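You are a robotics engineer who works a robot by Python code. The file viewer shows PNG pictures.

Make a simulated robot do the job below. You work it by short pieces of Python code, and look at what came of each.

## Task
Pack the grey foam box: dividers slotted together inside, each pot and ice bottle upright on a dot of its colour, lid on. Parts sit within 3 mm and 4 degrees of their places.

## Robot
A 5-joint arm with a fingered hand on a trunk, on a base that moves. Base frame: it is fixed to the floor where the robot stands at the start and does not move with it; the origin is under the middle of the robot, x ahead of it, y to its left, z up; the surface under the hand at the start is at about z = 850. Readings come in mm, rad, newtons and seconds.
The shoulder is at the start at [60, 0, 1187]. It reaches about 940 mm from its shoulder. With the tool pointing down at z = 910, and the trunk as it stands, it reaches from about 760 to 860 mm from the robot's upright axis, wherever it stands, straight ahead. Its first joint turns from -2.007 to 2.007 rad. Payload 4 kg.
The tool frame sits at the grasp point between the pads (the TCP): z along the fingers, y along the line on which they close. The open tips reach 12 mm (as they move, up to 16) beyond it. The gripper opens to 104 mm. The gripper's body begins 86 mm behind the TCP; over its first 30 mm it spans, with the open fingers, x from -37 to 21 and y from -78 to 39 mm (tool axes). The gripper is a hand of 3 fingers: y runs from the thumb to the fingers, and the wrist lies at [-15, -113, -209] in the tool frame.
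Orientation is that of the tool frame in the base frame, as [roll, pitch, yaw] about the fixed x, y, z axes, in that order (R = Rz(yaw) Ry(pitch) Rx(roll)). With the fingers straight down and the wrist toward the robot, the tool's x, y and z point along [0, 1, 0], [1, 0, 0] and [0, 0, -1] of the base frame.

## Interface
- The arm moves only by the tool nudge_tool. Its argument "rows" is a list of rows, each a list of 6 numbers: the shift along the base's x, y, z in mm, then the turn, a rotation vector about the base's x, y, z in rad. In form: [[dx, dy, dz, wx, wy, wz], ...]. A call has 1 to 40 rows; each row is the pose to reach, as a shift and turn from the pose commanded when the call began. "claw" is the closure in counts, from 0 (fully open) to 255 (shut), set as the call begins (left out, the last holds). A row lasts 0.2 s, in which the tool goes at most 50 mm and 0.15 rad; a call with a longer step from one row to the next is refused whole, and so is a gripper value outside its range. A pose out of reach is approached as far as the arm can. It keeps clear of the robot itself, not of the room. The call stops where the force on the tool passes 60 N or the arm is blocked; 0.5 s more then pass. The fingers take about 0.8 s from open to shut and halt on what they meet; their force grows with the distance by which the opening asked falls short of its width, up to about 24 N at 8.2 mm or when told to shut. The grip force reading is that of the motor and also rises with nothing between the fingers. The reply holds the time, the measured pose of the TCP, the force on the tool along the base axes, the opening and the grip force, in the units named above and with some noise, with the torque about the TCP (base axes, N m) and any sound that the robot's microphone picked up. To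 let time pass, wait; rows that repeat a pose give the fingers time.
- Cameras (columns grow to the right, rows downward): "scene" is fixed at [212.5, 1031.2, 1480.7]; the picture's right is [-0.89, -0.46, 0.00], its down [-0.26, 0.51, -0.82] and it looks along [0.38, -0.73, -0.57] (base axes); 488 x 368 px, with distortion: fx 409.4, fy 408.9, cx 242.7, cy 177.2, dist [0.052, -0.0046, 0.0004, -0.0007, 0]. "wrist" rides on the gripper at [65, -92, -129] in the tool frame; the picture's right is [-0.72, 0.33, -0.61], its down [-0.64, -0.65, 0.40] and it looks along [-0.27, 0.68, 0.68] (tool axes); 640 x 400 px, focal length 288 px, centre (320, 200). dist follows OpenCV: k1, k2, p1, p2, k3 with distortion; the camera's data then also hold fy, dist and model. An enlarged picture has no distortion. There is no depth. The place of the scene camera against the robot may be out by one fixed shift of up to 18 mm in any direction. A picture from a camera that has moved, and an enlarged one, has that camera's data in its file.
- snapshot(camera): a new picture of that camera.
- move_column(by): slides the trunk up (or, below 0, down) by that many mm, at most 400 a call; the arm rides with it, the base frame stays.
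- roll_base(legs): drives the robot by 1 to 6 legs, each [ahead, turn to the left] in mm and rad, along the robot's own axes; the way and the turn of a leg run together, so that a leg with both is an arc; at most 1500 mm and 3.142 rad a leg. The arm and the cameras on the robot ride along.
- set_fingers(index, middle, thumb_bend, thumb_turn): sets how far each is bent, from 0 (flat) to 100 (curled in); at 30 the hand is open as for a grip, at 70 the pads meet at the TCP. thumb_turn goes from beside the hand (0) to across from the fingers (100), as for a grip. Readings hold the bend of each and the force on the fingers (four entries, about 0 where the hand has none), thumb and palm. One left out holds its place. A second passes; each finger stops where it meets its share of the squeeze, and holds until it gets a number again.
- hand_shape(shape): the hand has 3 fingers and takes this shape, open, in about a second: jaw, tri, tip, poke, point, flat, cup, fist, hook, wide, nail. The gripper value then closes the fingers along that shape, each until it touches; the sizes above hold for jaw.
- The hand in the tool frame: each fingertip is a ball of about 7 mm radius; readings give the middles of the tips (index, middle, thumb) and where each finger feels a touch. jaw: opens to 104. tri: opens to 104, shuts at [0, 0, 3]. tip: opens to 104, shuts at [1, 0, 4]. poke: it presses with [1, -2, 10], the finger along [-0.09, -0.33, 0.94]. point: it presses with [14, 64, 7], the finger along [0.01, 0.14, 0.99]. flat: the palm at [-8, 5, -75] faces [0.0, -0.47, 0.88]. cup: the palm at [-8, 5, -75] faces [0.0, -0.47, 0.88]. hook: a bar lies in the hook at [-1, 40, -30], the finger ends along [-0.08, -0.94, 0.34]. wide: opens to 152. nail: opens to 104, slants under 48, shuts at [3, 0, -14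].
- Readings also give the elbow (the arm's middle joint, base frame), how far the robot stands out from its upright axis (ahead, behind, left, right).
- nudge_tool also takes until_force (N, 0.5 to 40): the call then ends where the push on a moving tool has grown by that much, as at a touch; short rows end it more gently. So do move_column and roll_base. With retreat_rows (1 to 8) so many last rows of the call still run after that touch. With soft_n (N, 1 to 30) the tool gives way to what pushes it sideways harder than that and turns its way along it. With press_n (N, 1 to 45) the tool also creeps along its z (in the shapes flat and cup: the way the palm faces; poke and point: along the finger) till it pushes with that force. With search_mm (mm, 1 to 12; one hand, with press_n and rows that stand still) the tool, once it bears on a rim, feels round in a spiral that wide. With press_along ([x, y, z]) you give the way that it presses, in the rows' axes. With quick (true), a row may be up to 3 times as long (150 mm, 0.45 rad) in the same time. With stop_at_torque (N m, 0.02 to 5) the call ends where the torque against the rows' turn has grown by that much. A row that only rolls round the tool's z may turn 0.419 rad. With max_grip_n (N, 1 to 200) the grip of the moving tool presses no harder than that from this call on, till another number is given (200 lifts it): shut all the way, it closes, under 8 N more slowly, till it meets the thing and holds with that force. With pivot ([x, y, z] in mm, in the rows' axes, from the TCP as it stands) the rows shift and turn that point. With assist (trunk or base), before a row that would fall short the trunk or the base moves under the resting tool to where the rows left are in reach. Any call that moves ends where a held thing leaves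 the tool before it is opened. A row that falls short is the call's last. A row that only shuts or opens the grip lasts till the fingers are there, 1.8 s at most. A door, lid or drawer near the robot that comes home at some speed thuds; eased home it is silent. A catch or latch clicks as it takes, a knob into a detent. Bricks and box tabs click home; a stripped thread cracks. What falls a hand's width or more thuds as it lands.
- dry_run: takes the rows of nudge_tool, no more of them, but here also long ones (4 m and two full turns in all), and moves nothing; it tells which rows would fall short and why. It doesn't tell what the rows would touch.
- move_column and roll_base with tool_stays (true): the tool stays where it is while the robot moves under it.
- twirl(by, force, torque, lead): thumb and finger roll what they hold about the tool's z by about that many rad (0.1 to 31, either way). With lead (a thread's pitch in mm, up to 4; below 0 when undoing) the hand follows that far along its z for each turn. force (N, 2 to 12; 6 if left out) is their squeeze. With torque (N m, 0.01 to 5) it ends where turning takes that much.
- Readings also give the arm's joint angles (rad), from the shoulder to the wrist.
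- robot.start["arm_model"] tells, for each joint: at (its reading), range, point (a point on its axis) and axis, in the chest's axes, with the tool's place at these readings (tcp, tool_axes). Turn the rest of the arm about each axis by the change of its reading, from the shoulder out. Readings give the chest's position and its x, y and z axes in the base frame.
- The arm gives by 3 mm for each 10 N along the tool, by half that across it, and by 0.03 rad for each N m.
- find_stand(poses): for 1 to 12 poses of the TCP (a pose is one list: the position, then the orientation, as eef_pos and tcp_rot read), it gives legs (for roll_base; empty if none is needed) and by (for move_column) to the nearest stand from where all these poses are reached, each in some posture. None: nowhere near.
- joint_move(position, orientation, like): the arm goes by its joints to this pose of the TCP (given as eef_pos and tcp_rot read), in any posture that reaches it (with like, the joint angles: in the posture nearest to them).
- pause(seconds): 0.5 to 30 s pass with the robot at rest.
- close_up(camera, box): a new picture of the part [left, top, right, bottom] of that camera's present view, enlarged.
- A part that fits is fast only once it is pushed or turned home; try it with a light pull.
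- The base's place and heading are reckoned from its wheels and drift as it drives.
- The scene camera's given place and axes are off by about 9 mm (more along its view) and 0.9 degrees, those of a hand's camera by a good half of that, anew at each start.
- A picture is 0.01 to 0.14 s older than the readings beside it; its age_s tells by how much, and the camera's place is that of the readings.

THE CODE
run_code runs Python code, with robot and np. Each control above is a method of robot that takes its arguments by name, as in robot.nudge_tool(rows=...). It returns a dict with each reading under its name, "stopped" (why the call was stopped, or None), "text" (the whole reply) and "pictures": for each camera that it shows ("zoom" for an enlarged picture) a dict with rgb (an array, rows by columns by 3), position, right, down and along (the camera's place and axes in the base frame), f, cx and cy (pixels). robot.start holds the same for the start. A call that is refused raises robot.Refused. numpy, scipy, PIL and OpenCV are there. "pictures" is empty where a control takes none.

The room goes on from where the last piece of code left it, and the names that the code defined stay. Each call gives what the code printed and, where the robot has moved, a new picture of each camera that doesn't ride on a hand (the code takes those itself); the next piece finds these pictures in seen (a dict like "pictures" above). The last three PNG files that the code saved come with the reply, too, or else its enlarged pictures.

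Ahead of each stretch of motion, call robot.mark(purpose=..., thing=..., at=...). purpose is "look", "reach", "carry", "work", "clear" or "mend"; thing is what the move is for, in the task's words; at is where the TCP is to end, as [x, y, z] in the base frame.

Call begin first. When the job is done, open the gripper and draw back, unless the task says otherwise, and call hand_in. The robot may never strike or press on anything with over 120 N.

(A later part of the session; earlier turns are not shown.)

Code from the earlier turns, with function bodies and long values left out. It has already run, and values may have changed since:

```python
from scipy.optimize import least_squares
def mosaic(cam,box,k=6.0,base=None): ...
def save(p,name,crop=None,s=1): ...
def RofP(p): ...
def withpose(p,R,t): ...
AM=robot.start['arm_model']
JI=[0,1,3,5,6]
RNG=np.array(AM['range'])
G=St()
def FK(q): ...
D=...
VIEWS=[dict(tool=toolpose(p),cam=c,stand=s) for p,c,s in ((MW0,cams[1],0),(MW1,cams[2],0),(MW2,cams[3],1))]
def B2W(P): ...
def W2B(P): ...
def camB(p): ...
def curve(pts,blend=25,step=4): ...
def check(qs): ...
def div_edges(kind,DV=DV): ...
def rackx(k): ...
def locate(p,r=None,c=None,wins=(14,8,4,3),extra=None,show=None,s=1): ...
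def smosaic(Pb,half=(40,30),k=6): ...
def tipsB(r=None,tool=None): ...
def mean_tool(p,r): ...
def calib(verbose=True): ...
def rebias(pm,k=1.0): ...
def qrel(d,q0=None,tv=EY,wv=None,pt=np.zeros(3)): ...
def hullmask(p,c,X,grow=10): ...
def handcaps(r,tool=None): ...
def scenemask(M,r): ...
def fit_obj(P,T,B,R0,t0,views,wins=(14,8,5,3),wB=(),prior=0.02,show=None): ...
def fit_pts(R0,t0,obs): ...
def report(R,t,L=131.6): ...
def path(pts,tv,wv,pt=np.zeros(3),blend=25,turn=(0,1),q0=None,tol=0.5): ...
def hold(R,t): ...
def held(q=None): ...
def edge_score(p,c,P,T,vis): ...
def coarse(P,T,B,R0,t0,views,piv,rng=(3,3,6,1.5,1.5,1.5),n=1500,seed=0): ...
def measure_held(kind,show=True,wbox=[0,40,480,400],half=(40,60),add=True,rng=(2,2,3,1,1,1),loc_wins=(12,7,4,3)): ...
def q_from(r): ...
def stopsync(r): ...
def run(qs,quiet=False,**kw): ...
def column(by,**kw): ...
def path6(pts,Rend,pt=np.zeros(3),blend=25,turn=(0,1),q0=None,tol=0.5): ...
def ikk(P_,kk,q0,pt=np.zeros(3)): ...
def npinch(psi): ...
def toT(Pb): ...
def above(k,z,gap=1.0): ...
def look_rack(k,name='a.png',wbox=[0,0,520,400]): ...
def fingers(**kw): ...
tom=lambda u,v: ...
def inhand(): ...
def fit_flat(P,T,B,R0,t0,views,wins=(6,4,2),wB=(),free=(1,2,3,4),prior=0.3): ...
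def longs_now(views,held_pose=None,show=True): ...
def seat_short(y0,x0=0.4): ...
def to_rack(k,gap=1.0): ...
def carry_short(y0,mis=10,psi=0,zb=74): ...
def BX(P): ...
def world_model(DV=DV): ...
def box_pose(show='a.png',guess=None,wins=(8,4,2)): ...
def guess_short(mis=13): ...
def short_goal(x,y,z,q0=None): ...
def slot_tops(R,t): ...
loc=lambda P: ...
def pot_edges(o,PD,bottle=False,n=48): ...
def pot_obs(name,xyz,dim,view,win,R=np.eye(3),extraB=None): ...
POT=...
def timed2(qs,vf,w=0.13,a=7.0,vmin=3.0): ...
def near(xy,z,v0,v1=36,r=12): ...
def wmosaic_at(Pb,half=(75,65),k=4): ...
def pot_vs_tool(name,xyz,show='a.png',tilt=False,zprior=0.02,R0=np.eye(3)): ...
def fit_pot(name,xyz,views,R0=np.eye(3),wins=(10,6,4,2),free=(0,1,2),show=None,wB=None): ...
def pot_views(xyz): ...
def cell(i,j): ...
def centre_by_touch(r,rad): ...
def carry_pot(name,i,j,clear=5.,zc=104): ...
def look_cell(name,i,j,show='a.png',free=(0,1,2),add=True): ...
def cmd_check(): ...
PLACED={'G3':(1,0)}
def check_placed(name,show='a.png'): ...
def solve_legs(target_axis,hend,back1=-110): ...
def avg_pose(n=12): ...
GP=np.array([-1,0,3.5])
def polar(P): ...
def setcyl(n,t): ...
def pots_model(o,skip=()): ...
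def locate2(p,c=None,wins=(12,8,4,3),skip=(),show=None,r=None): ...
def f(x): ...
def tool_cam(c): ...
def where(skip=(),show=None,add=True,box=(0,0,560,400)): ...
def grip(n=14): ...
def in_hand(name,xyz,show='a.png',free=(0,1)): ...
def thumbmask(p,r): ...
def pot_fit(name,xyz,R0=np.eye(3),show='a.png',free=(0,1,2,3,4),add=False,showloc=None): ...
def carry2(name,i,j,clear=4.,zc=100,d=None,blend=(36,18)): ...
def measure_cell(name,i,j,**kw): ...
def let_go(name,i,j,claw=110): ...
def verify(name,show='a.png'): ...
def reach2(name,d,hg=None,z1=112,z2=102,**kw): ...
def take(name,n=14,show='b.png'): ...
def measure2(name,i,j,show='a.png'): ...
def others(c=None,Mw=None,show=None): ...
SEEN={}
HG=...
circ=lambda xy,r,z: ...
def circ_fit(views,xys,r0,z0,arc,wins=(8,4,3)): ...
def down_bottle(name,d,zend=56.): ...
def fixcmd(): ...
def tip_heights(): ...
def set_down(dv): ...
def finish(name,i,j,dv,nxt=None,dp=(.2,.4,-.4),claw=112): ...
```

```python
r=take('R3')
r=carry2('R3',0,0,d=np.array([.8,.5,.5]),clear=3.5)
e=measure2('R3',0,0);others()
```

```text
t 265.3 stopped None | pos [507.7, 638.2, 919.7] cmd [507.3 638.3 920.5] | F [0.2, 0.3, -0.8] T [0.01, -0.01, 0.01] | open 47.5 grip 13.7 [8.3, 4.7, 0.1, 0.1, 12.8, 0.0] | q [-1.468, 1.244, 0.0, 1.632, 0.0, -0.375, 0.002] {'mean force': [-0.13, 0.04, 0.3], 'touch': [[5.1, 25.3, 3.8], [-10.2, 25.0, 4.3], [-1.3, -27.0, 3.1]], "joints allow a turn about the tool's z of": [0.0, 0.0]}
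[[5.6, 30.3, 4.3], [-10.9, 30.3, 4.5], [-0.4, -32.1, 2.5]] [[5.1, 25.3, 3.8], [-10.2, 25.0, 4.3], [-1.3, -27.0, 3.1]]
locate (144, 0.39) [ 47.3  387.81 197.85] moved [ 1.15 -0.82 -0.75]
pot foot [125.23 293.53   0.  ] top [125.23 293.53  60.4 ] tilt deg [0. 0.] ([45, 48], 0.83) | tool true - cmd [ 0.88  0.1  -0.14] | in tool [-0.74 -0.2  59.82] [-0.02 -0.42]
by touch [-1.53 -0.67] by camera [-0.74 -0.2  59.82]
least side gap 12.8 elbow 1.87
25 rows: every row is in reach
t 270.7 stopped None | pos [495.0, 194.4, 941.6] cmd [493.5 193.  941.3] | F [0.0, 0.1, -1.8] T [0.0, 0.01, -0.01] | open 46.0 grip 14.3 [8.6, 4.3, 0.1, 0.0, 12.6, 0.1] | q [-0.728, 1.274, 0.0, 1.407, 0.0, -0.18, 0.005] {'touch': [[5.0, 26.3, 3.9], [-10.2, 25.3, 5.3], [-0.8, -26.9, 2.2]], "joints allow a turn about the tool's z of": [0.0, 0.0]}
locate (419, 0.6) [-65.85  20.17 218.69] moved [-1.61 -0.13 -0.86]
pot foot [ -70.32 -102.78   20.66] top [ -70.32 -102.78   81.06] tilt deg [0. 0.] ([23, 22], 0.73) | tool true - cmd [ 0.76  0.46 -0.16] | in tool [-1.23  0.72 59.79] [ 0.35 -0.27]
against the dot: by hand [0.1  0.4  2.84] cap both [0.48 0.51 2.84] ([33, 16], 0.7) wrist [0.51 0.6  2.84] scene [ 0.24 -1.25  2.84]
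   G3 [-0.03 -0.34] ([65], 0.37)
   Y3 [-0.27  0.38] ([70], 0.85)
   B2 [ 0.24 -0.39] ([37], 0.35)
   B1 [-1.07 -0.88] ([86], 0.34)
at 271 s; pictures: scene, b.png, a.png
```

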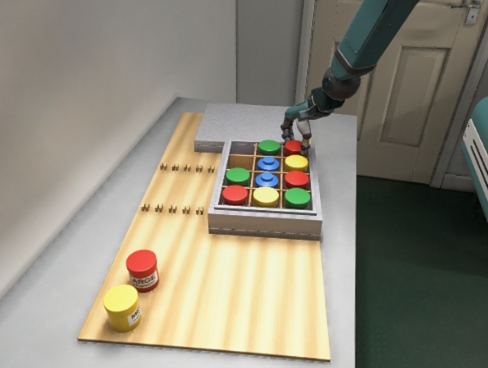

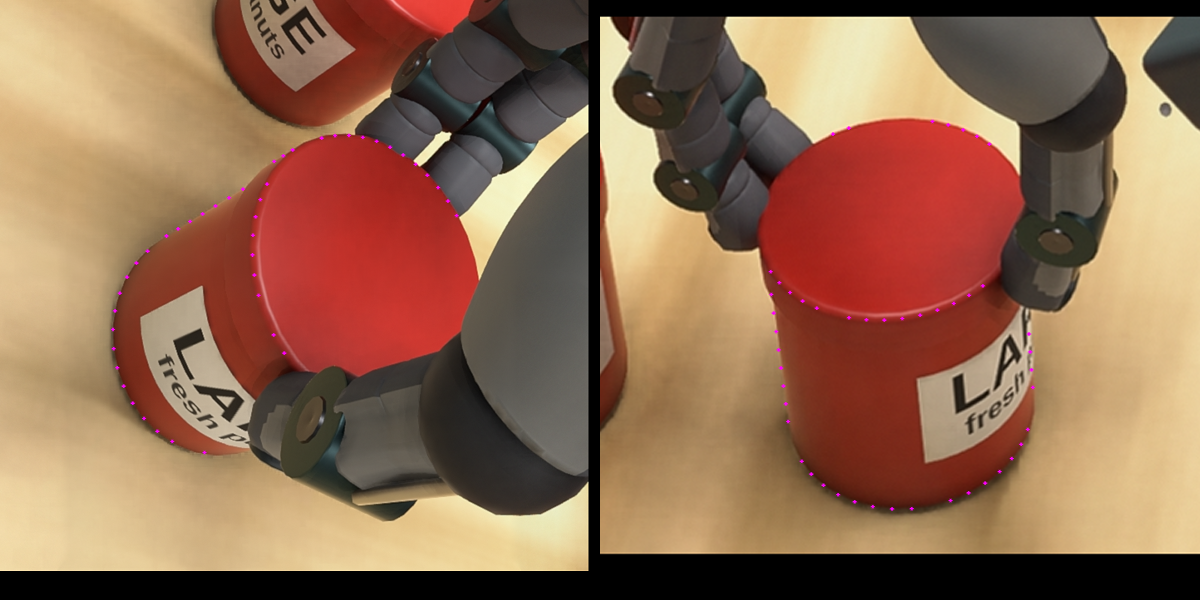

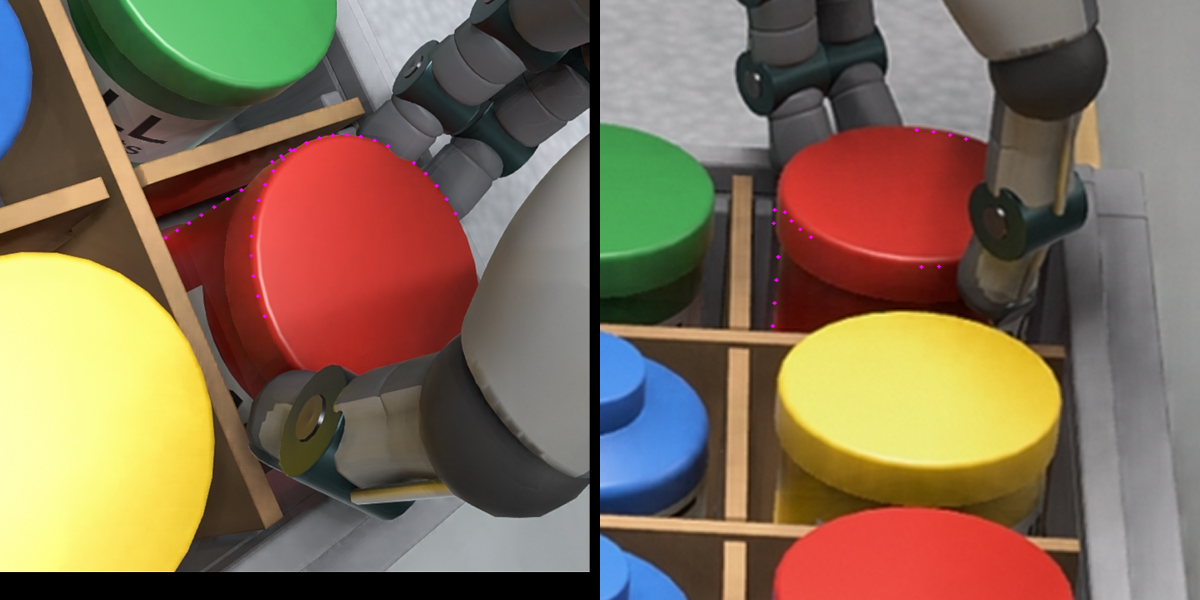

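```python
G.lidview1=(mosaic('wrist',[280,40,640,400],k=2),G.c)
finish('R3',0,0,[-.3,-.2,-2.1],'Y1',dp=(.6,.2,-.1))
```

```text
t 271.4 stopped None | pos [493.1, 193.0, 939.0] cmd [493.3 192.7 939.2] | F [0.4, -0.6, 0.1] T [0.01, -0.01, -0.01] | open 46.0 grip 13.8 [8.4, 4.4, 0.0, 0.0, 12.5, 0.1] | q [-0.728, 1.281, 0.0, 1.403, 0.0, -0.183, 0.005] {'touch': [[4.9, 26.1, 3.9], [-9.9, 24.0, 4.5], [-1.4, -26.6, 2.9]], "joints allow a turn about the tool's z of": [0.0, 0.0]}
t 272.4 stopped None | pos [493.4, 193.0, 939.2] cmd [493.3 192.7 939.2] | F [-0.2, 0.9, 0.6] T [-0.01, -0.03, 0.0] | open 58.2 grip 0.1 [0.0, 0.8, 0.0, 0.1, 0.0, 0.0] | q [-0.728, 1.281, 0.0, 1.401, 0.0, -0.185, 0.005] {'mean force': [-0.15, 0.12, 0.14], 'touch': [None, [-8.2, 36.5, 12.7], None], "joints allow a turn about the tool's z of": [0.0, 0.0]}
[[6.8, 36.3, 3.2], [-11.5, 38.1, 4.9], [-0.3, -38.1, 3.0]] [None, [-8.2, 36.5, 12.7], None]
locate (394, 0.56) [-66.38  20.21 216.11] moved [ 0.29  0.11 -0.54]
pot foot [ -71.06 -102.09   17.42] top [ -71.06 -102.09   77.82] tilt deg [0. 0.] ([32, 26], 0.27) | tool true - cmd [ 0.64  0.43 -0.41] | in tool [-1.01 -0.38 60.71] [ 0.35 -0.14]
R3 off its dot [-0.24  0.07 -0.38] | standing: wrist [-0.28  0.32] scene [-0.21  0.61]
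off [-0.27  0.36 -0.  ]
elbow 1.69
23 rows: every row is in reach
t 277.4 stopped None | pos [561.8, 754.9, 919.4] cmd [561.8 754.8 920.6] | F [0.7, 0.9, -0.4] T [0.03, 0.01, -0.01] | open 58.0 grip 0.0 [0.1, 0.0, 0.0, 0.0, 0.0, 0.0] | q [-1.628, 1.37, 0.0, 1.253, 0.0, -0.12, 0.0] {"joints allow a turn about the tool's z of": [0.0, 0.0]}
locate (60, 0.19) [129.82 457.1  197.14] moved [-0.34 -0.68 -0.  ]
grasp point [222.55 376.56  55.07] minus commanded [ 0.32  0.79 -1.06] turn mrad [ 0.47  8.42 -1.43]
want [222.83 375.97] 56.024961101014476
at 277 s; pictures: scene, b.png, a.png
```

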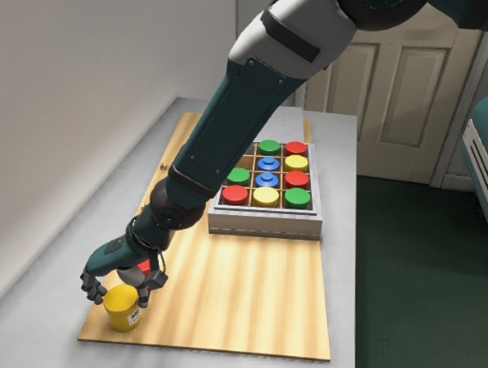

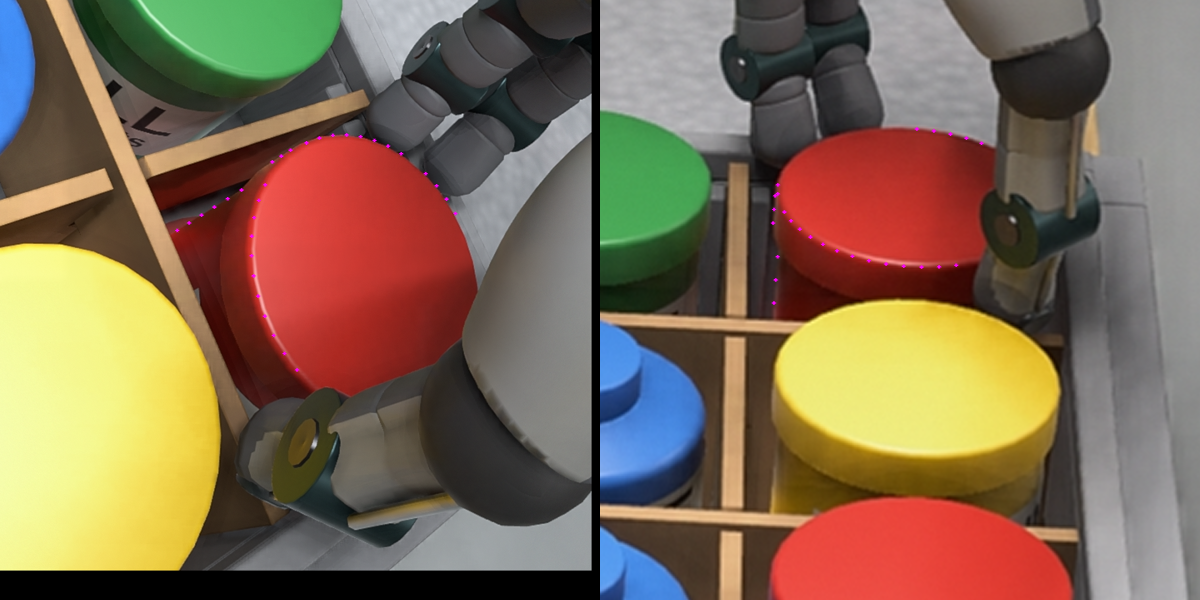

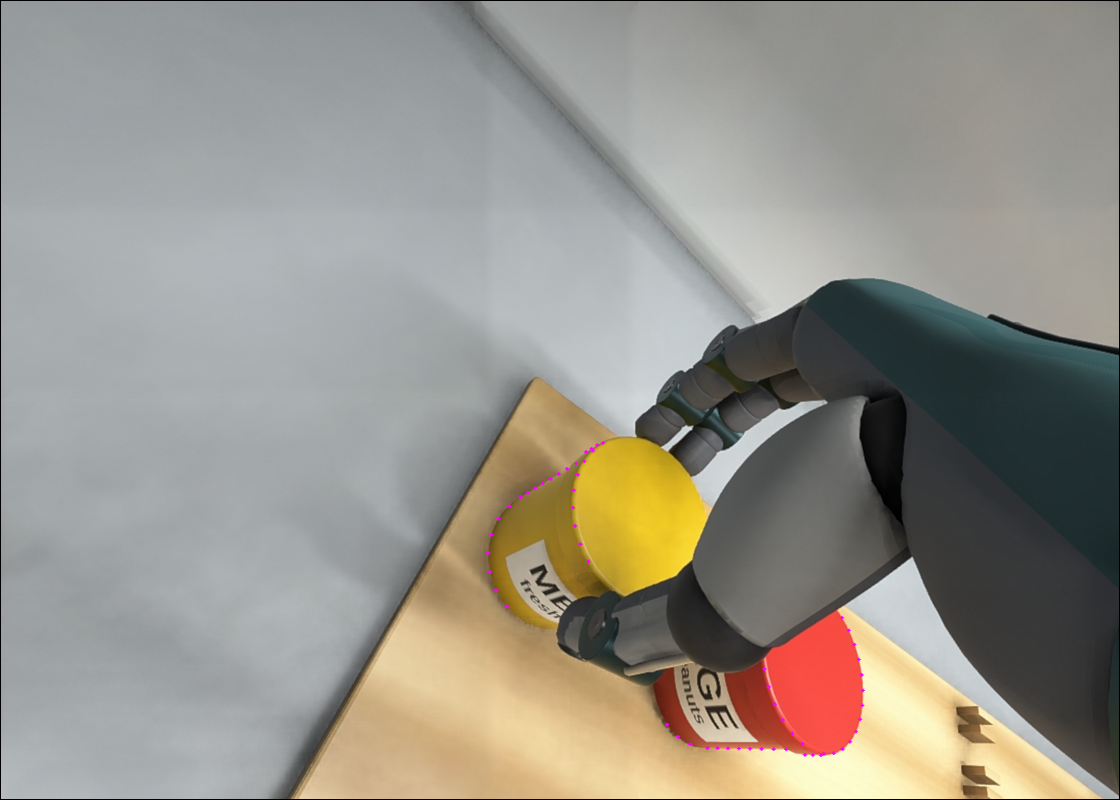

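```python
def take2(name,n=14,show='b.png'):
    """as take, but with the camera as located before the grip (few marks are left here)"""
    c=G.c;r=grip(n);ct=centre_by_touch(r,27.4)
    M2=mosaic('wrist',[205,165,385,350],k=4);c2=withpose(M2,RofP(c),c['position'])
    R,t,st=fit_pot(name,[*POT[name],0],[(M2,c2,thumbmask(M2,G.r))],free=(0,1),show=show,wins=(9,6,4,2))
    p,Rt=tool_cam(c);ot=Rt.T@(t-p)*G.sc;print('by touch',ct,'by camera',ot,st)
    assert 44<r['opening']<50 and np.linalg.norm(ct-ot[:2])<3
    ot[:2]=(ot[:2]+ct)/2;G.oR=np.diag([1.,-1,-1]);G.ot=ot;return r
VIEWS.pop()
r=take2('Y1')
r=carry2('Y1',2,1,d=np.array([.8,.9,-.3]),clear=4.)
e=measure2('Y1',2,1);others()
```

```text
t 278.7 stopped None | pos [561.8, 754.9, 919.6] cmd [561.8 754.8 920.6] | F [0.1, 0.0, 0.3] T [0.0, 0.03, -0.02] | open 46.0 grip 13.7 [8.2, 4.8, 0.0, 0.0, 12.5, 0.0] | q [-1.628, 1.37, 0.0, 1.255, 0.0, -0.12, 0.0] {'mean force': [0.02, -0.09, 0.01], 'touch': [[5.7, 26.2, 4.1], [-9.7, 25.6, 5.1], [-0.4, -26.8, 3.3]], "joints allow a turn about the tool's z of": [0.0, 0.0]}
[[6.0, 30.1, 4.1], [-12.3, 30.2, 3.7], [-0.5, -32.4, 2.6]] [[5.7, 26.2, 4.1], [-9.7, 25.6, 5.1], [-0.4, -26.8, 3.3]]
by touch [-1.47 -0.41] by camera [-1.7 -0.3 59. ] ([48], 0.64)
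least side gap 12.8 elbow 1.58
25 rows: every row is in reach
t 284.2 stopped None | pos [589.7, 312.0, 941.3] cmd [588.8 311.9 941.8] | F [0.7, 0.5, -0.1] T [-0.02, 0.0, -0.02] | open 45.6 grip 14.2 [9.2, 5.4, 0.1, 0.1, 14.0, 0.0] | q [-0.955, 1.344, 0.0, 1.22, 0.0, -0.065, 0.003] {'touch': [[4.8, 25.4, 4.2], [-8.8, 26.4, 3.6], [-0.7, -27.1, 3.3]], "joints allow a turn about the tool's z of": [0.0, 0.0]}
locate (240, 0.61) [ 41.47  86.99 218.36] moved [ 0.54  0.31 -2.2 ]
pot foot [ 63.39 -33.67  21.69] top [ 63.39 -33.67  82.09] tilt deg [0. 0.] ([28, 24], 0.52) | tool true - cmd [ 0.5   0.77 -0.49] | in tool [-1.39 -0.84 58.91] [ 0.2  -0.11]
against the dot: by hand [-0.25  0.09  3.81] cap both [-0.49  0.3   3.81] ([25, 25], 0.51) wrist [-0.53  0.24  3.81] scene [-0.36  0.32  3.81]
   G3 [-0.08  0.05] ([45], 0.36)
   B2 [ 0.53 -0.51] ([30], 0.38)
   B1 [-1.25 -1.05] ([35], 0.35)
   G2 [-0.38  0.33] ([74], 0.54)
   R1 [-0.82  0.4 ] ([28], 0.19)
at 284 s; pictures: scene, b.png, a.png
```

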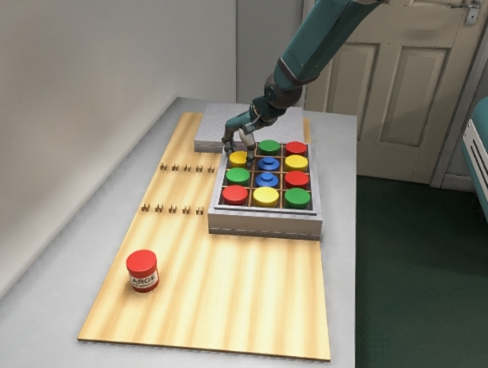

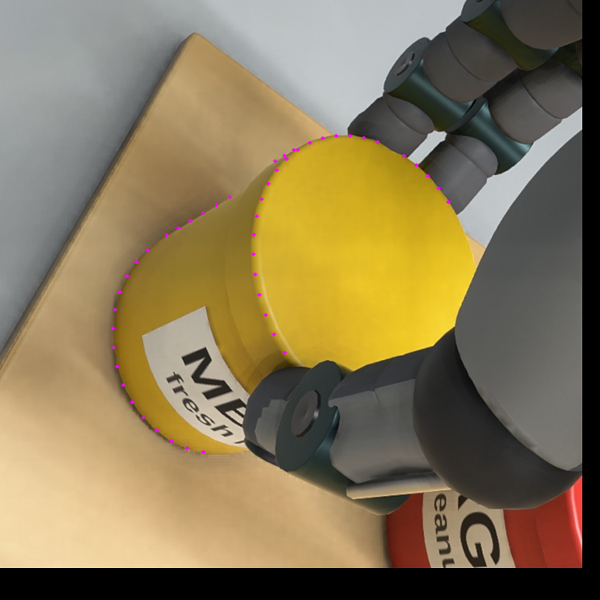

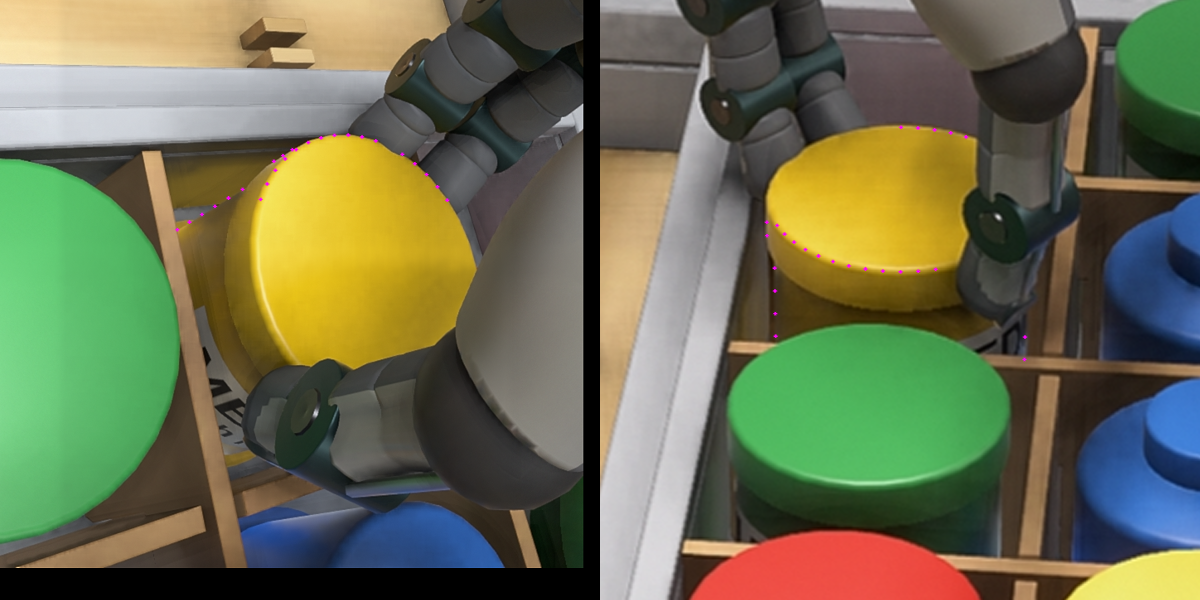

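```python
nv=len(VIEWS)
finish('Y1',2,1,[.4,-.2,-2.6],'R2',dp=(.5,.5,-.9))
del VIEWS[nv:]
print(W2B(np.array(G.r['eef_pos'])+G.R@GP))
```

```text
t 284.8 stopped None | pos [590.0, 313.6, 939.1] cmd [589.3 311.9 939.2] | F [-0.5, -0.2, -0.3] T [-0.01, -0.04, -0.03] | open 45.6 grip 13.8 [9.1, 5.4, 0.1, 0.1, 14.0, 0.1] | q [-0.955, 1.353, 0.0, 1.211, 0.0, -0.065, 0.003] {'touch': [[5.1, 26.4, 3.9], [-9.3, 25.9, 4.0], [0.2, -27.0, 2.6]], "joints allow a turn about the tool's z of": [0.0, 0.0]}
t 286.0 stopped None | pos [590.1, 313.5, 939.5] cmd [589.3 311.9 939.2] | F [0.5, -0.3, -0.8] T [0.01, -0.04, 0.03] | open 58.2 grip 0.1 [0.0, 0.0, 0.1, 0.0, 0.1, 0.0] | q [-0.955, 1.353, 0.0, 1.213, 0.0, -0.066, 0.003] {'mean force': [0.09, 0.18, -0.17], "joints allow a turn about the tool's z of": [0.0, 0.0]}
[[7.0, 37.2, 4.1], [-10.8, 36.4, 4.2], [0.3, -36.4, 3.1]] None
locate (228, 0.56) [ 41.77  87.73 215.5 ] moved [ 0.09  0.08 -0.87]
pot foot [ 63.55 -33.67  17.66] top [ 63.55 -33.67  78.06] tilt deg [0. 0.] ([29, 29], 0.46) | tool true - cmd [ 0.51  1.54 -0.62] | in tool [-1.91 -0.66 60.24] [ 0.12 -0.07]
Y1 off its dot [-0.3   0.57 -0.14] | standing: wrist [-0.46  1.26] scene [-0.33  0.68]
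off [-0.34  0.68 -0.  ]
elbow 1.44
18 rows: every row is in reach
t 290.0 stopped None | pos [588.4, 674.9, 919.4] cmd [588.  674.3 921.4] | F [0.5, -0.2, -0.2] T [0.02, -0.03, 0.0] | open 58.2 grip 0.0 [0.0, 0.1, 0.0, 0.0, 0.0, 0.0] | q [-1.503, 1.372, 0.0, 1.246, 0.0, -0.117, 0.002] {"joints allow a turn about the tool's z of": [0.0, 0.0]}
locate (27, 0.31) [116.65 379.35 198.7 ] moved [-15.24  -7.05   0.26]
grasp point [210.74 295.03  59.75] minus commanded [-1.9   2.71  2.82] turn mrad [ -2.47 -23.42  88.81]
want [213.14 292.82] 56.024961101014476
[213.23 292.74  54.91]
at 290 s; pictures: scene, b.png, a.png
```

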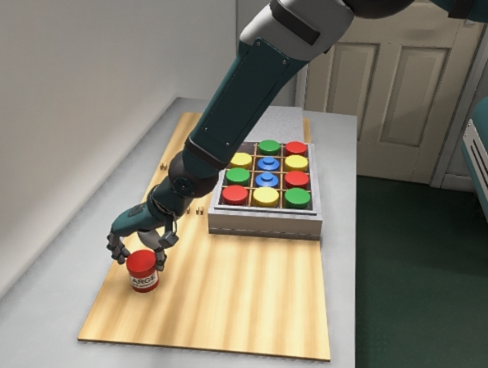

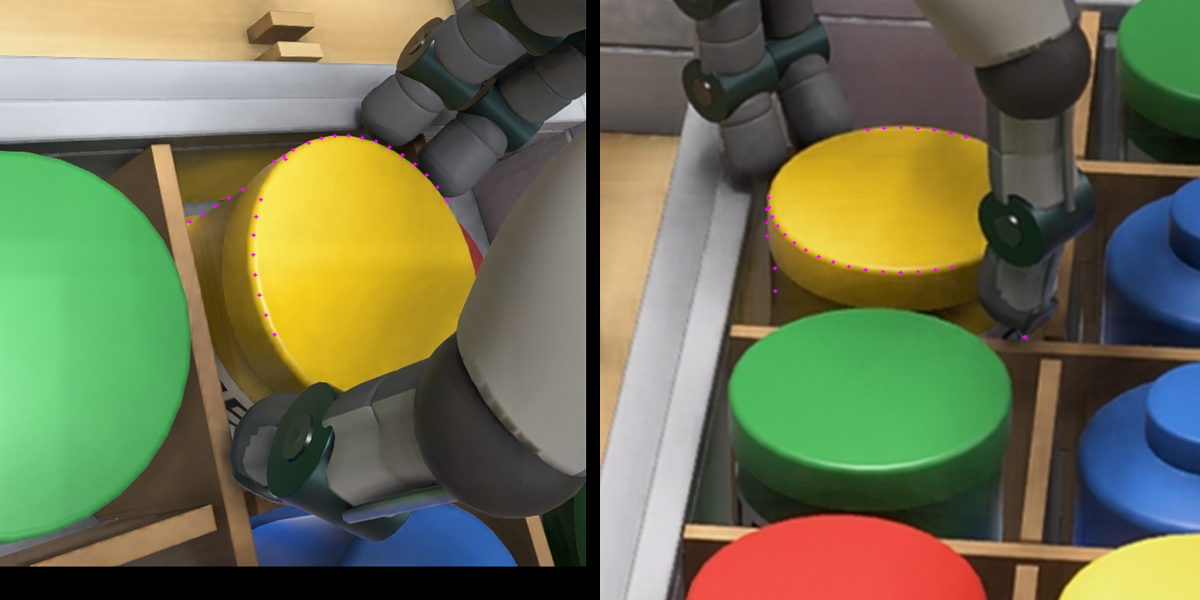

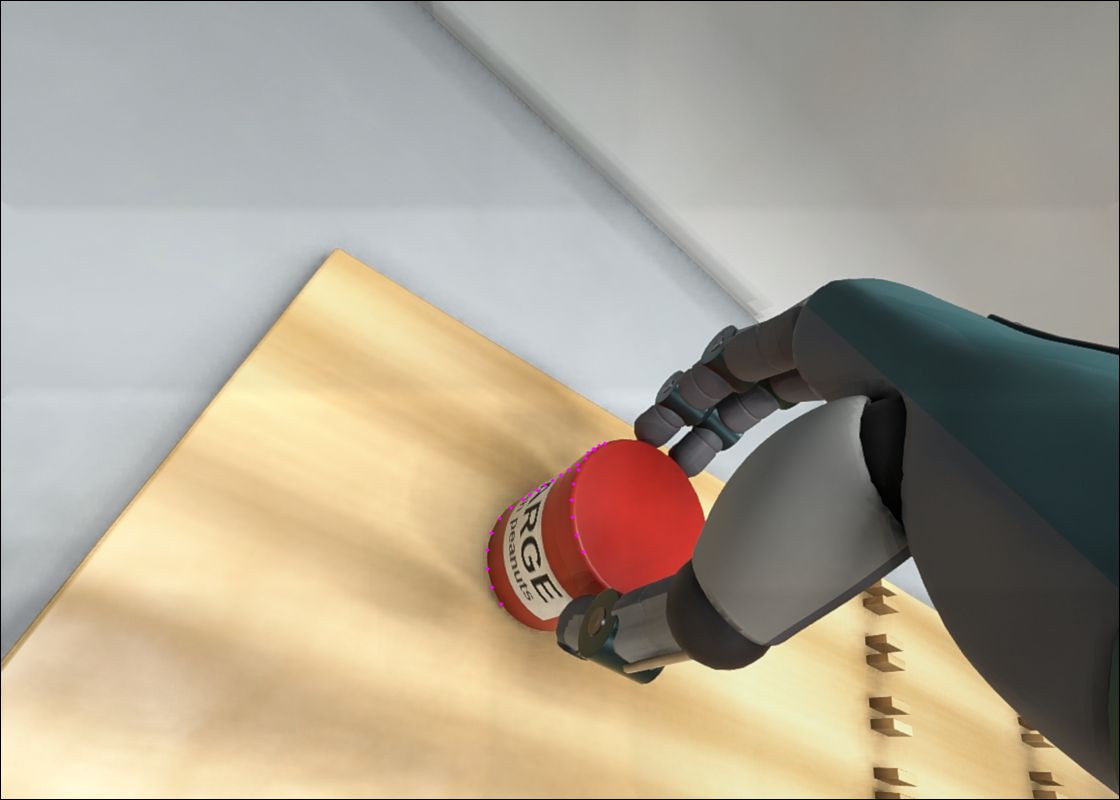

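```python
G.c=camB(G.Mw)
r=take2('R2')
G.ot[2]=np.clip(G.ot[2],59.0,60.3);print(G.ot)
r=carry2('R2',2,0,d=np.array([.6,.9,-.5]),clear=4.)
e=measure2('R2',2,0);others()
```

```text
t 291.2 stopped None | pos [587.6, 676.1, 920.5] cmd [588.  674.3 921.4] | F [0.4, 0.6, 1.1] T [-0.04, -0.01, 0.01] | open 45.4 grip 14.0 [7.7, 4.2, 0.0, 0.0, 12.3, 0.0] | q [-1.503, 1.372, 0.0, 1.248, 0.0, -0.119, 0.002] {'mean force': [-0.24, 0.05, 0.17], 'touch': [[4.8, 26.7, 5.9], [-9.5, 25.5, 5.1], [-0.1, -26.1, 3.8]], "joints allow a turn about the tool's z of": [0.0, 0.0]}
[[5.8, 29.5, 4.2], [-10.9, 31.1, 3.9], [-0.1, -30.9, 2.8]] [[4.8, 26.7, 5.9], [-9.5, 25.5, 5.1], [-0.1, -26.1, 3.8]]
by touch [-2.06 -0.06] by camera [-2.02  0.48 60.4 ] ([45], 0.63)
[-2.04  0.21 60.3 ]
least side gap 12.8 elbow 1.48
25 rows: every row is in reach
t 296.7 stopped None | pos [617.3, 253.5, 942.8] cmd [617.2 250.8 943.3] | F [-0.3, -0.1, -0.7] T [0.02, 0.01, 0.02] | open 44.3 grip 13.7 [8.3, 5.6, 0.0, 0.0, 13.6, 0.1] | q [-0.888, 1.47, 0.0, 0.918, 0.0, 0.113, 0.005] {'touch': [[4.6, 26.3, 5.3], [-10.1, 26.5, 4.9], [-1.0, -26.0, 4.5]], "joints allow a turn about the tool's z of": [0.0, 0.0]}
locate (212, 0.48) [ 50.85  22.37 219.17] moved [-0.01  0.93 -1.99]
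pot foot [  64.49 -101.15   21.68] top [  64.49 -101.15   82.08] tilt deg [0. 0.] ([23, 20], 0.45) | tool true - cmd [ 1.28  1.49 -1.01] | in tool [-2.33  0.19 59.9 ] [ 0.05 -0.12]
against the dot: by hand [0.63 0.72 3.49] cap both [0.27 1.34 3.49] ([32, 23], 0.68) wrist [0.26 1.39 3.49] scene [0.33 0.01 3.49]
   B1 [-0.74 -1.14] ([25], 0.23)
   G2 [-0.34  0.01] ([20], 0.2)
   Y1 [-0.31  0.95] ([71], 0.45)
at 297 s; pictures: scene, b.png, a.png
```

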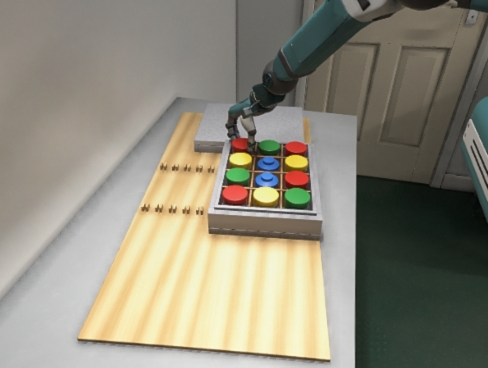

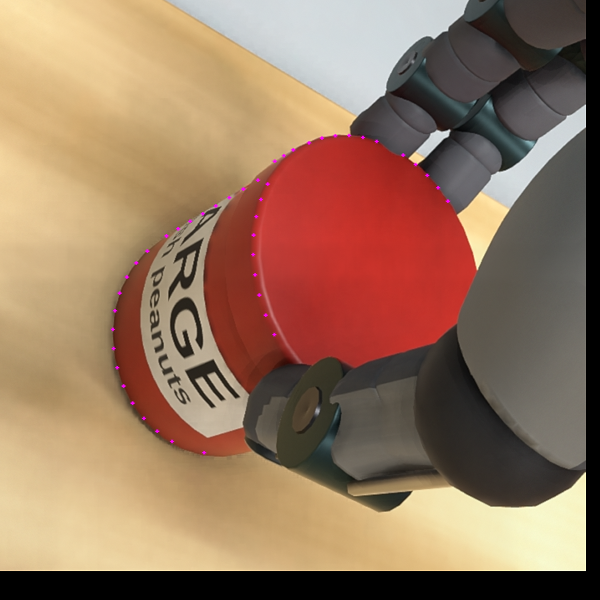

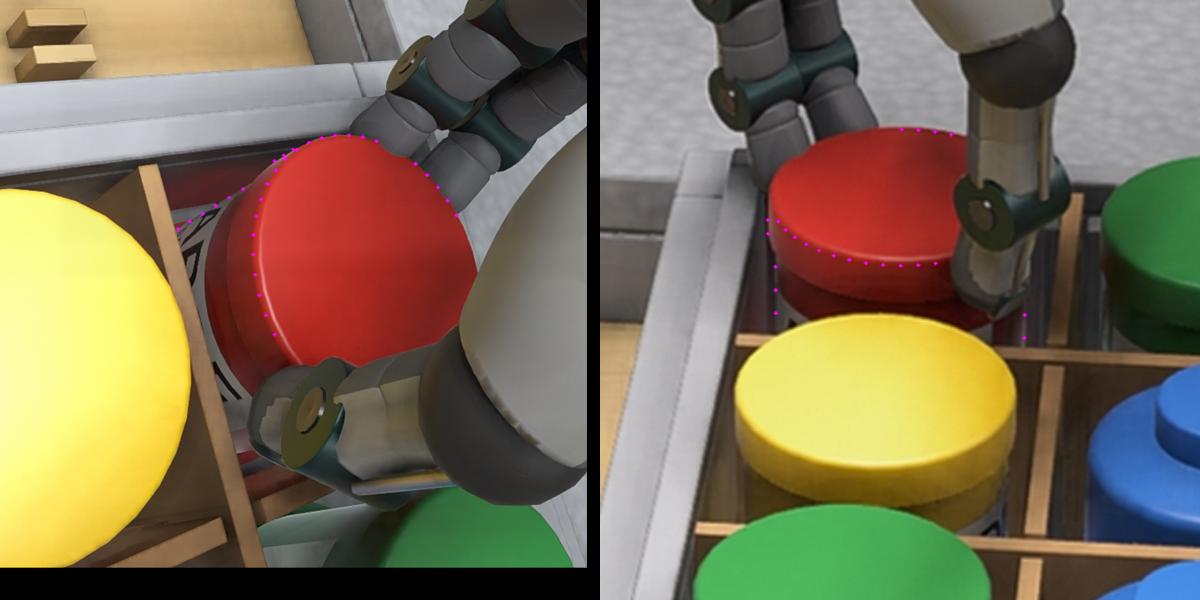

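```python
finish('R2',2,0,[-.4,-.9,-2.9],None)
for n,v in SEEN.items(): print(n,PLACED[n],np.average([a for a,w in v],0,[w for a,w in v]),len(v))
Ms=smosaic([40,-290,20],half=(100,55),k=6);G.Mlid=Ms;save(Ms,'a.png')
save(mosaic('wrist',[0,0,640,400],k=2),'c.png')
```

```text
t 297.2 stopped None | pos [617.3, 251.0, 939.6] cmd [617.2 249.8 940.4] | F [0.2, 0.3, 0.0] T [0.02, -0.03, -0.01] | open 44.3 grip 14.4 [8.3, 5.6, 0.1, 0.0, 13.5, 0.1] | q [-0.887, 1.482, 0.0, 0.902, 0.0, 0.119, 0.003] {'touch': [[5.2, 25.7, 4.9], [-9.3, 25.8, 5.8], [-0.8, -26.1, 4.6]], "joints allow a turn about the tool's z of": [0.0, 0.0]}
t 298.2 stopped None | pos [617.8, 252.2, 940.0] cmd [617.2 249.8 940.4] | F [-0.4, -0.4, -0.2] T [0.0, -0.02, -0.01] | open 59.1 grip 0.0 [0.0, 0.0, 0.0, 0.0, 0.0, 0.1] | q [-0.887, 1.48, 0.0, 0.904, 0.0, 0.117, 0.003] {'mean force': [0.05, -0.16, -0.09], "joints allow a turn about the tool's z of": [0.0, 0.0]}
[[6.6, 36.9, 4.0], [-11.0, 36.7, 4.8], [-0.2, -38.3, 3.3]] None
locate (200, 0.52) [ 50.78  21.27 216.8 ] moved [ 0.83  1.06 -1.48]
pot foot [  64.38 -101.91   17.47] top [  64.38 -101.91   77.87] tilt deg [0. 0.] ([32, 27], 0.37) | tool true - cmd [ 1.54  1.32 -0.55] | in tool [-2.1   0.01 61.72] [ 0.04 -0.15]
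R2 off its dot [ 0.3  -0.22 -0.33] | standing: wrist [0.3  0.01] scene [0.04 0.3 ]
off [ 0.28  0.68 -0.  ]
G1 (0, 3) [ 0.27 -0.77] 2
G3 (1, 0) [0. 0.] 5
R4 (0, 2) [0.22 0.22] 4
Y3 (0, 1) [-0.33  0.  ] 4
Y2 (1, 3) [0.05 0.99] 3
B2 (1, 2) [ 0.18 -0.38] 5
B1 (1, 1) [-1.11 -0.92] 5
G2 (2, 2) [-0.37  0.26] 2
R1 (2, 3) [-0.82  0.4 ] 1
Y1 (2, 1) [-0.31  0.95] 1
at 298 s; pictures: scene, b.png, a.png, c.png
```

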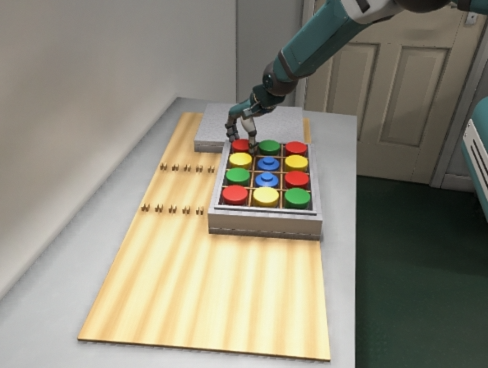

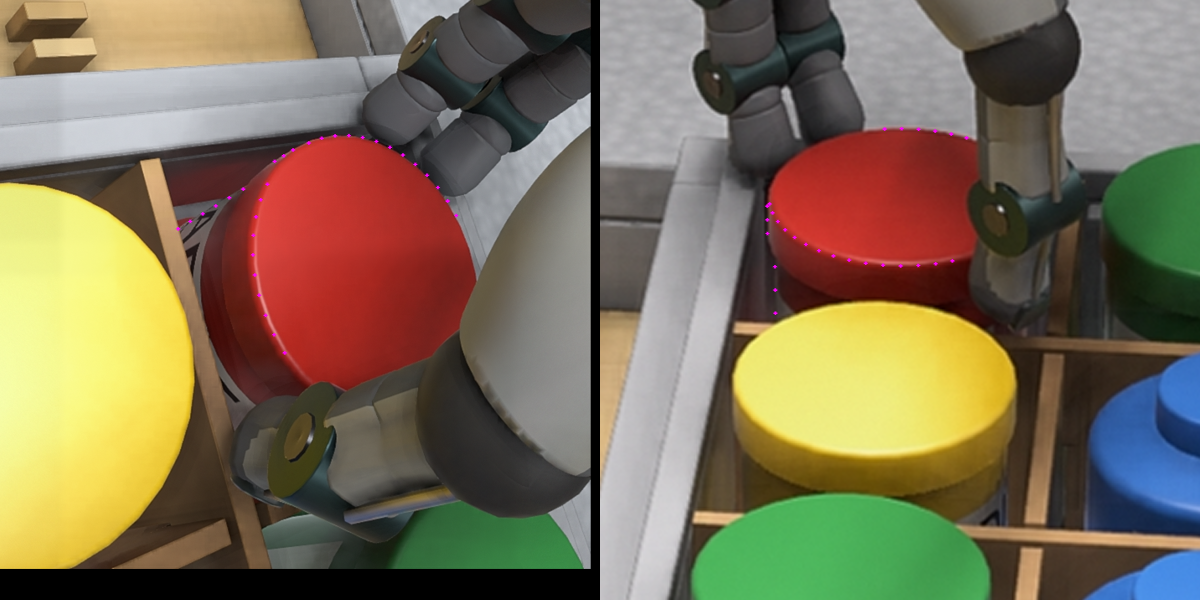

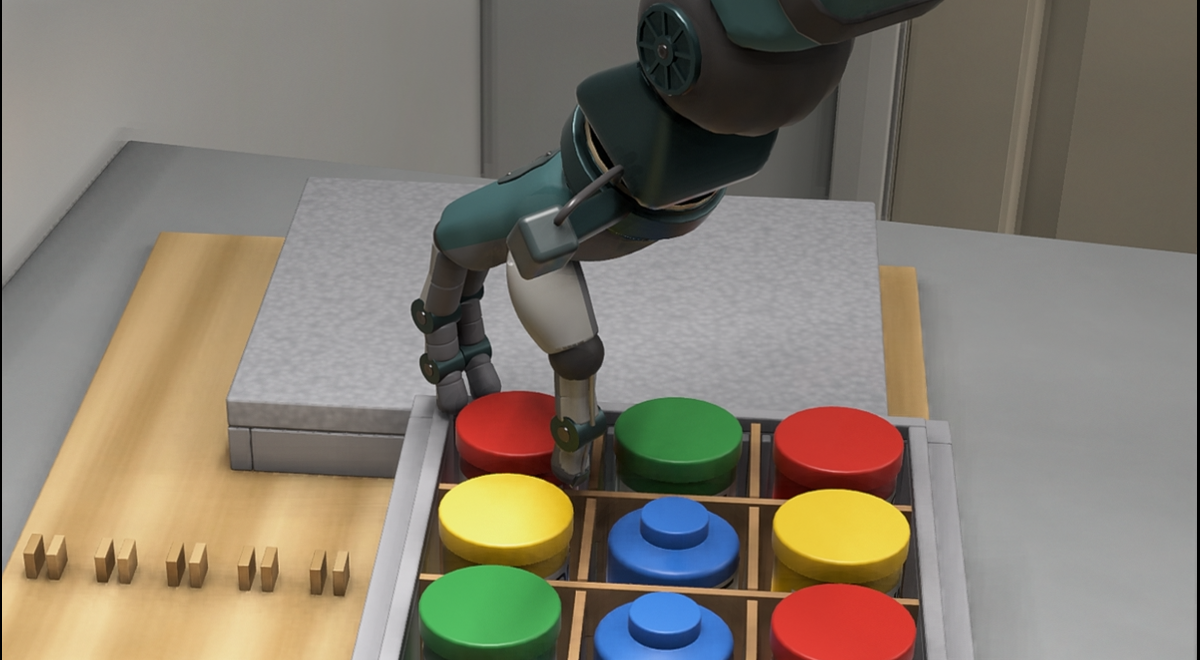

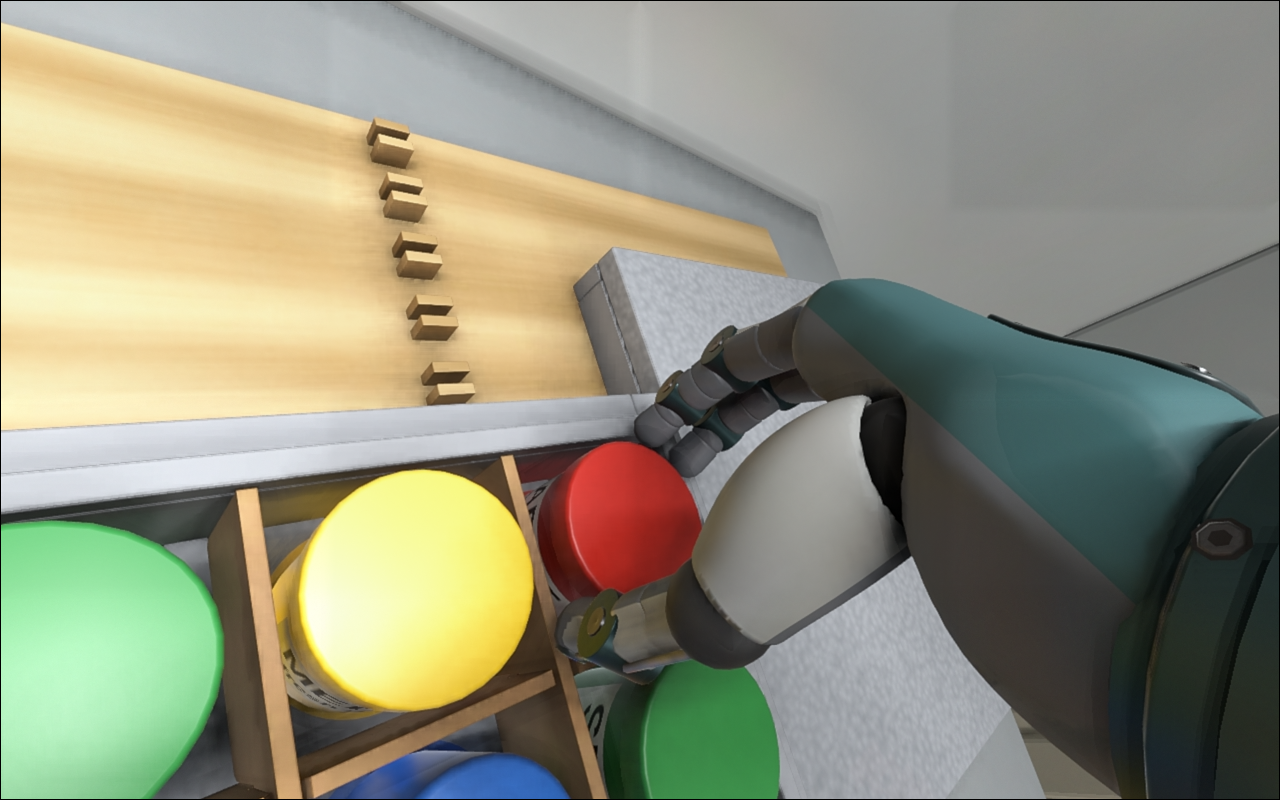

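```python
print(RNG,JI)
from scipy.optimize import minimize
LX,LY,LH=D['oy'],D['ox'],D['lh']     # lid's own axes: x along its length
def R2(a): return np.array([[np.cos(a),-np.sin(a)],[np.sin(a),np.cos(a)]])
def lid_corners(s): return np.array([[LX,LY],[-LX,LY],[-LX,-LY],[LX,-LY]])@R2(s[2]).T+s[:2]
BOXC=np.array([BX([a*D['ox'],b*D['oy'],0])[:2] for a,b in ((1,1),(-1,1),(-1,-1),(1,-1))])
def gap(A,B):
    best=-1e9
    for P,Q in ((A,B),(B,A)):
        for i in range(4):
            e=P[(i+1)%4]-P[i];n=np.array([e[1],-e[0]])/np.linalg.norm(e);best=max(best,((Q-P[i])@n).min())
    return best
def push_sim(s0,y0,alphas,L,c=160.,n=40):
    s=np.array(s0,float);S=[s.copy()]
    for k in range(n):
        a=np.interp((k+.5)/n,np.linspace(0,1,len(alphas)),alphas);w=(y0*np.cos(a)-LX*np.sin(a))/c**2;ds=L/n
        s[:2]+=R2(s[2]+w*ds/2)@[-np.cos(a),-np.sin(a)]*ds;s[2]+=w*ds;S.append(s.copy())
    return np.array(S)
def plan_push(s0,target,y0=None,amax=14,c=160.,wth=3.,margin=13):
    def cost(x):
        yy=x[0] if y0 is None else y0;S=push_sim(s0,yy,np.radians(x[2:]),x[1],c,n=20);g=np.array([gap(lid_corners(s),BOXC) for s in S])
        return np.r_[S[-1,0]-target[0],(S[-1,1]-target[1])*.5,np.degrees(S[-1,2]-target[2])*wth/3,3*np.maximum(0,margin-g),.15*x[2:],.3*np.diff(x[2:])]
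    s=least_squares(cost,[60,max(20,s0[0]-target[0]),5,0,0,0],bounds=([0,1]+[-amax]*4,[100,400]+[amax]*4))
    yy=s.x[0] if y0 is None else y0;S=push_sim(s0,yy,np.radians(s.x[2:]),s.x[1],c);return yy,s.x,S
s0=np.array([D['lcx'],D['lcy'],D['lyaw']])
for tg in ((-172,-350,35),(-172,-355,45),(-180,-345,30)):
    y0,x,S=plan_push(s0,[tg[0],tg[1],np.radians(tg[2])]);print(tg,'->',x.round(1),S[-1,:2],np.degrees(S[-1,2]).round(1),'gap',min(gap(lid_corners(s),BOXC) for s in S).round(1));print(lid_corners(S[-1]).round().tolist())
```

```text
[[-1.95  1.95]
 [-0.31  2.71]
 [ 0.    0.  ]
 [ 0.03  2.57]
 [ 0.    0.  ]
 [-2.01  2.01]
 [-3.    3.  ]] [0, 1, 3, 5, 6]
(-172, -350, 35) -> [ 64.7 235.2   7.4   5.9  -2.3 -10. ] [-171.99 -353.64] 32.9 gap 12.9
[[-108.0, -171.0], [-365.0, -337.0], [-236.0, -536.0], [21.0, -371.0]]
(-172, -355, 45) -> [ 77.7 237.9  10.5   7.9  -5.2 -14. ] [-171.92 -363.71] 40.6 gap 12.8
[[-133.0, -174.0], [-365.0, -373.0], [-210.0, -553.0], [21.0, -355.0]]
(-180, -345, 30) -> [ 54.3 241.5   5.8   4.6  -1.8  -7.6] [-179.99 -347.5 ] 28.4 gap 12.9
[[-102.0, -170.0], [-371.0, -316.0], [-258.0, -525.0], [11.0, -379.0]]
at 298 s; pictures: none, as the robot has not moved
```

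```python
print(AM['range'])
MT=np.array([-11,59,4.])
y0,x,S=plan_push(s0,[-170,-350,np.radians(35)]);print(x)
def contact(s,y0,r=7.): return s[:2]+R2(s[2])@[LX+r,y0]
Cp_keep=G.Cp.copy();hd=G.CR[:,0]
def pinch_q(Pb,roll,q0,pitch=2.214,pt=np.array([-1,0,4.])):
    return ikk(B2W(Pb),np.array([pitch,roll]),q0,pt)
for d_ in (300,350,400,450):
    G.Cp=Cp_keep+hd*d_;ax=W2B(G.Cp+G.CR@[60,0,0]);out=[]
    for s,pitch in ((S[0],12),(S[0],18),(S[10],28),(S[-1],35)):
        q,e=ikk(B2W([*contact(s,y0),27]),np.array([2.498+np.radians(pitch),0]),G.q,MT);out.append((pitch,round(e,1),q[JI].round(2).tolist()))
    print(d_,ax.round(),out)
    P=S[-1,:2]+R2(S[-1,2])@[-LX+80,LY-5]
    for roll in (2.97,-2.97):
        q,e=pinch_q([*P,12],roll,np.array([-.6,1,0,2,0,-1,roll]));R=G.Rb.T@FK(q)[1]
        print('   pinch',roll,round(e,1),q[JI].round(2),'up in tool',R[2].round(2),'z heading %.1f'%np.degrees(np.arctan2(R[1,2],R[0,2])))
G.Cp=Cp_keep.copy()
for d_ in (400,450,500):
    G.Cp=Cp_keep+hd*d_
    for z in (95,140):
        q,e=pinch_q([-117,-73,z],2.97,np.array([-1.6,1,0,2,0,-1,2.97]));R=G.Rb.T@FK(q)[1];print('place',d_,z,round(e,1),q[JI].round(2),'z heading %.1f'%np.degrees(np.arctan2(R[1,2],R[0,2])))
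G.Cp=Cp_keep.copy()
```

```text
[[-1.95477, 1.95477], [-0.31416, 2.70526], [0.0, 0.0], [0.03491, 2.56563], [0.0, 0.0], [-2.00713, 2.00713], [-3.00197, 3.00197]]
[ 65.55 233.26   7.53   6.05  -2.18  -9.91]
300 [-475.  123.  528.] [(12, np.float64(6.1), [-1.24, 1.84, 0.21, 0.64, 0.0]), (18, np.float64(22.8), [-1.24, 1.82, 0.21, 0.73, 0.0]), (28, np.float64(7.0), [-1.21, 1.8, 0.21, 0.95, 0.0]), (35, np.float64(0.0), [-1.02, 1.23, 1.49, 0.38, -0.0])]
   pinch 2.97 0.0 [-0.57  1.65  1.85 -1.28  2.97] up in tool [ 0.14 -0.99 -0.  ] z heading -59.7
   pinch -2.97 0.0 [-0.6   1.63  1.86 -1.28 -2.97] up in tool [-0.14 -0.99 -0.  ] z heading -69.9
350 [-483.   74.  528.] [(12, np.float64(0.0), [-1.3, 1.71, 0.48, 0.51, 0.0]), (18, np.float64(11.6), [-1.3, 1.82, 0.21, 0.75, 0.0]), (28, np.float64(0.0), [-1.28, 1.67, 0.48, 0.83, 0.0]), (35, np.float64(0.0), [-1.1, 1.2, 1.59, 0.32, -0.0])]
   pinch 2.97 0.0 [-0.64  1.68  1.93 -1.4   2.97] up in tool [ 0.14 -0.99 -0.  ] z heading -56.0
   pinch -2.97 0.0 [-0.67  1.67  1.94 -1.39 -2.97] up in tool [-0.14 -0.99 -0.  ] z heading -66.1
400 [-490.   25.  528.] [(12, np.float64(0.0), [-1.37, 1.63, 0.65, 0.42, 0.0]), (18, np.float64(2.8), [-1.37, 1.83, 0.21, 0.77, 0.0]), (28, np.float64(0.0), [-1.35, 1.58, 0.67, 0.73, 0.0]), (35, np.float64(0.0), [-1.19, 1.17, 1.67, 0.26, -0.0])]
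   pinch 2.97 0.0 [-0.72  1.73  1.99 -1.51  2.97] up in tool [ 0.14 -0.99 -0.  ] z heading -51.6
   pinch -2.97 0.0 [-0.75  1.72  2.   -1.5  -2.97] up in tool [-0.14 -0.99 -0.  ] z heading -61.4
450 [-497.  -24.  528.] [(12, np.float64(0.0), [-1.43, 1.59, 0.74, 0.38, 0.0]), (18, np.float64(0.0), [-1.43, 1.72, 0.43, 0.66, 0.0]), (28, np.float64(0.0), [-1.42, 1.54, 0.77, 0.68, 0.0]), (35, np.float64(0.0), [-1.29, 1.16, 1.73, 0.22, -0.0])]
   pinch 2.97 0.0 [-0.81  1.79  2.03 -1.61  2.97] up in tool [ 0.14 -0.99 -0.  ] z heading -46.1
   pinch -2.97 0.0 [-0.85  1.77  2.04 -1.6  -2.97] up in tool [-0.14 -0.99 -0.  ] z heading -55.7
place 400 95 0.0 [-1.48  1.49  2.24 -1.52  2.97] z heading -7.8
place 400 140 0.0 [-1.48  1.35  2.37 -1.52  2.97] z heading -7.8
place 450 95 0.0 [-1.61  1.49  2.25 -1.53  2.97] z heading -0.4
place 450 140 0.0 [-1.61  1.36  2.38 -1.52  2.97] z heading -0.4
place 500 95 0.0 [-1.74  1.49  2.24 -1.52  2.97] z heading 7.0
place 500 140 0.0 [-1.74  1.35  2.37 -1.51  2.97] z heading 7.0
at 298 s; pictures: none, as the robot has not moved
```

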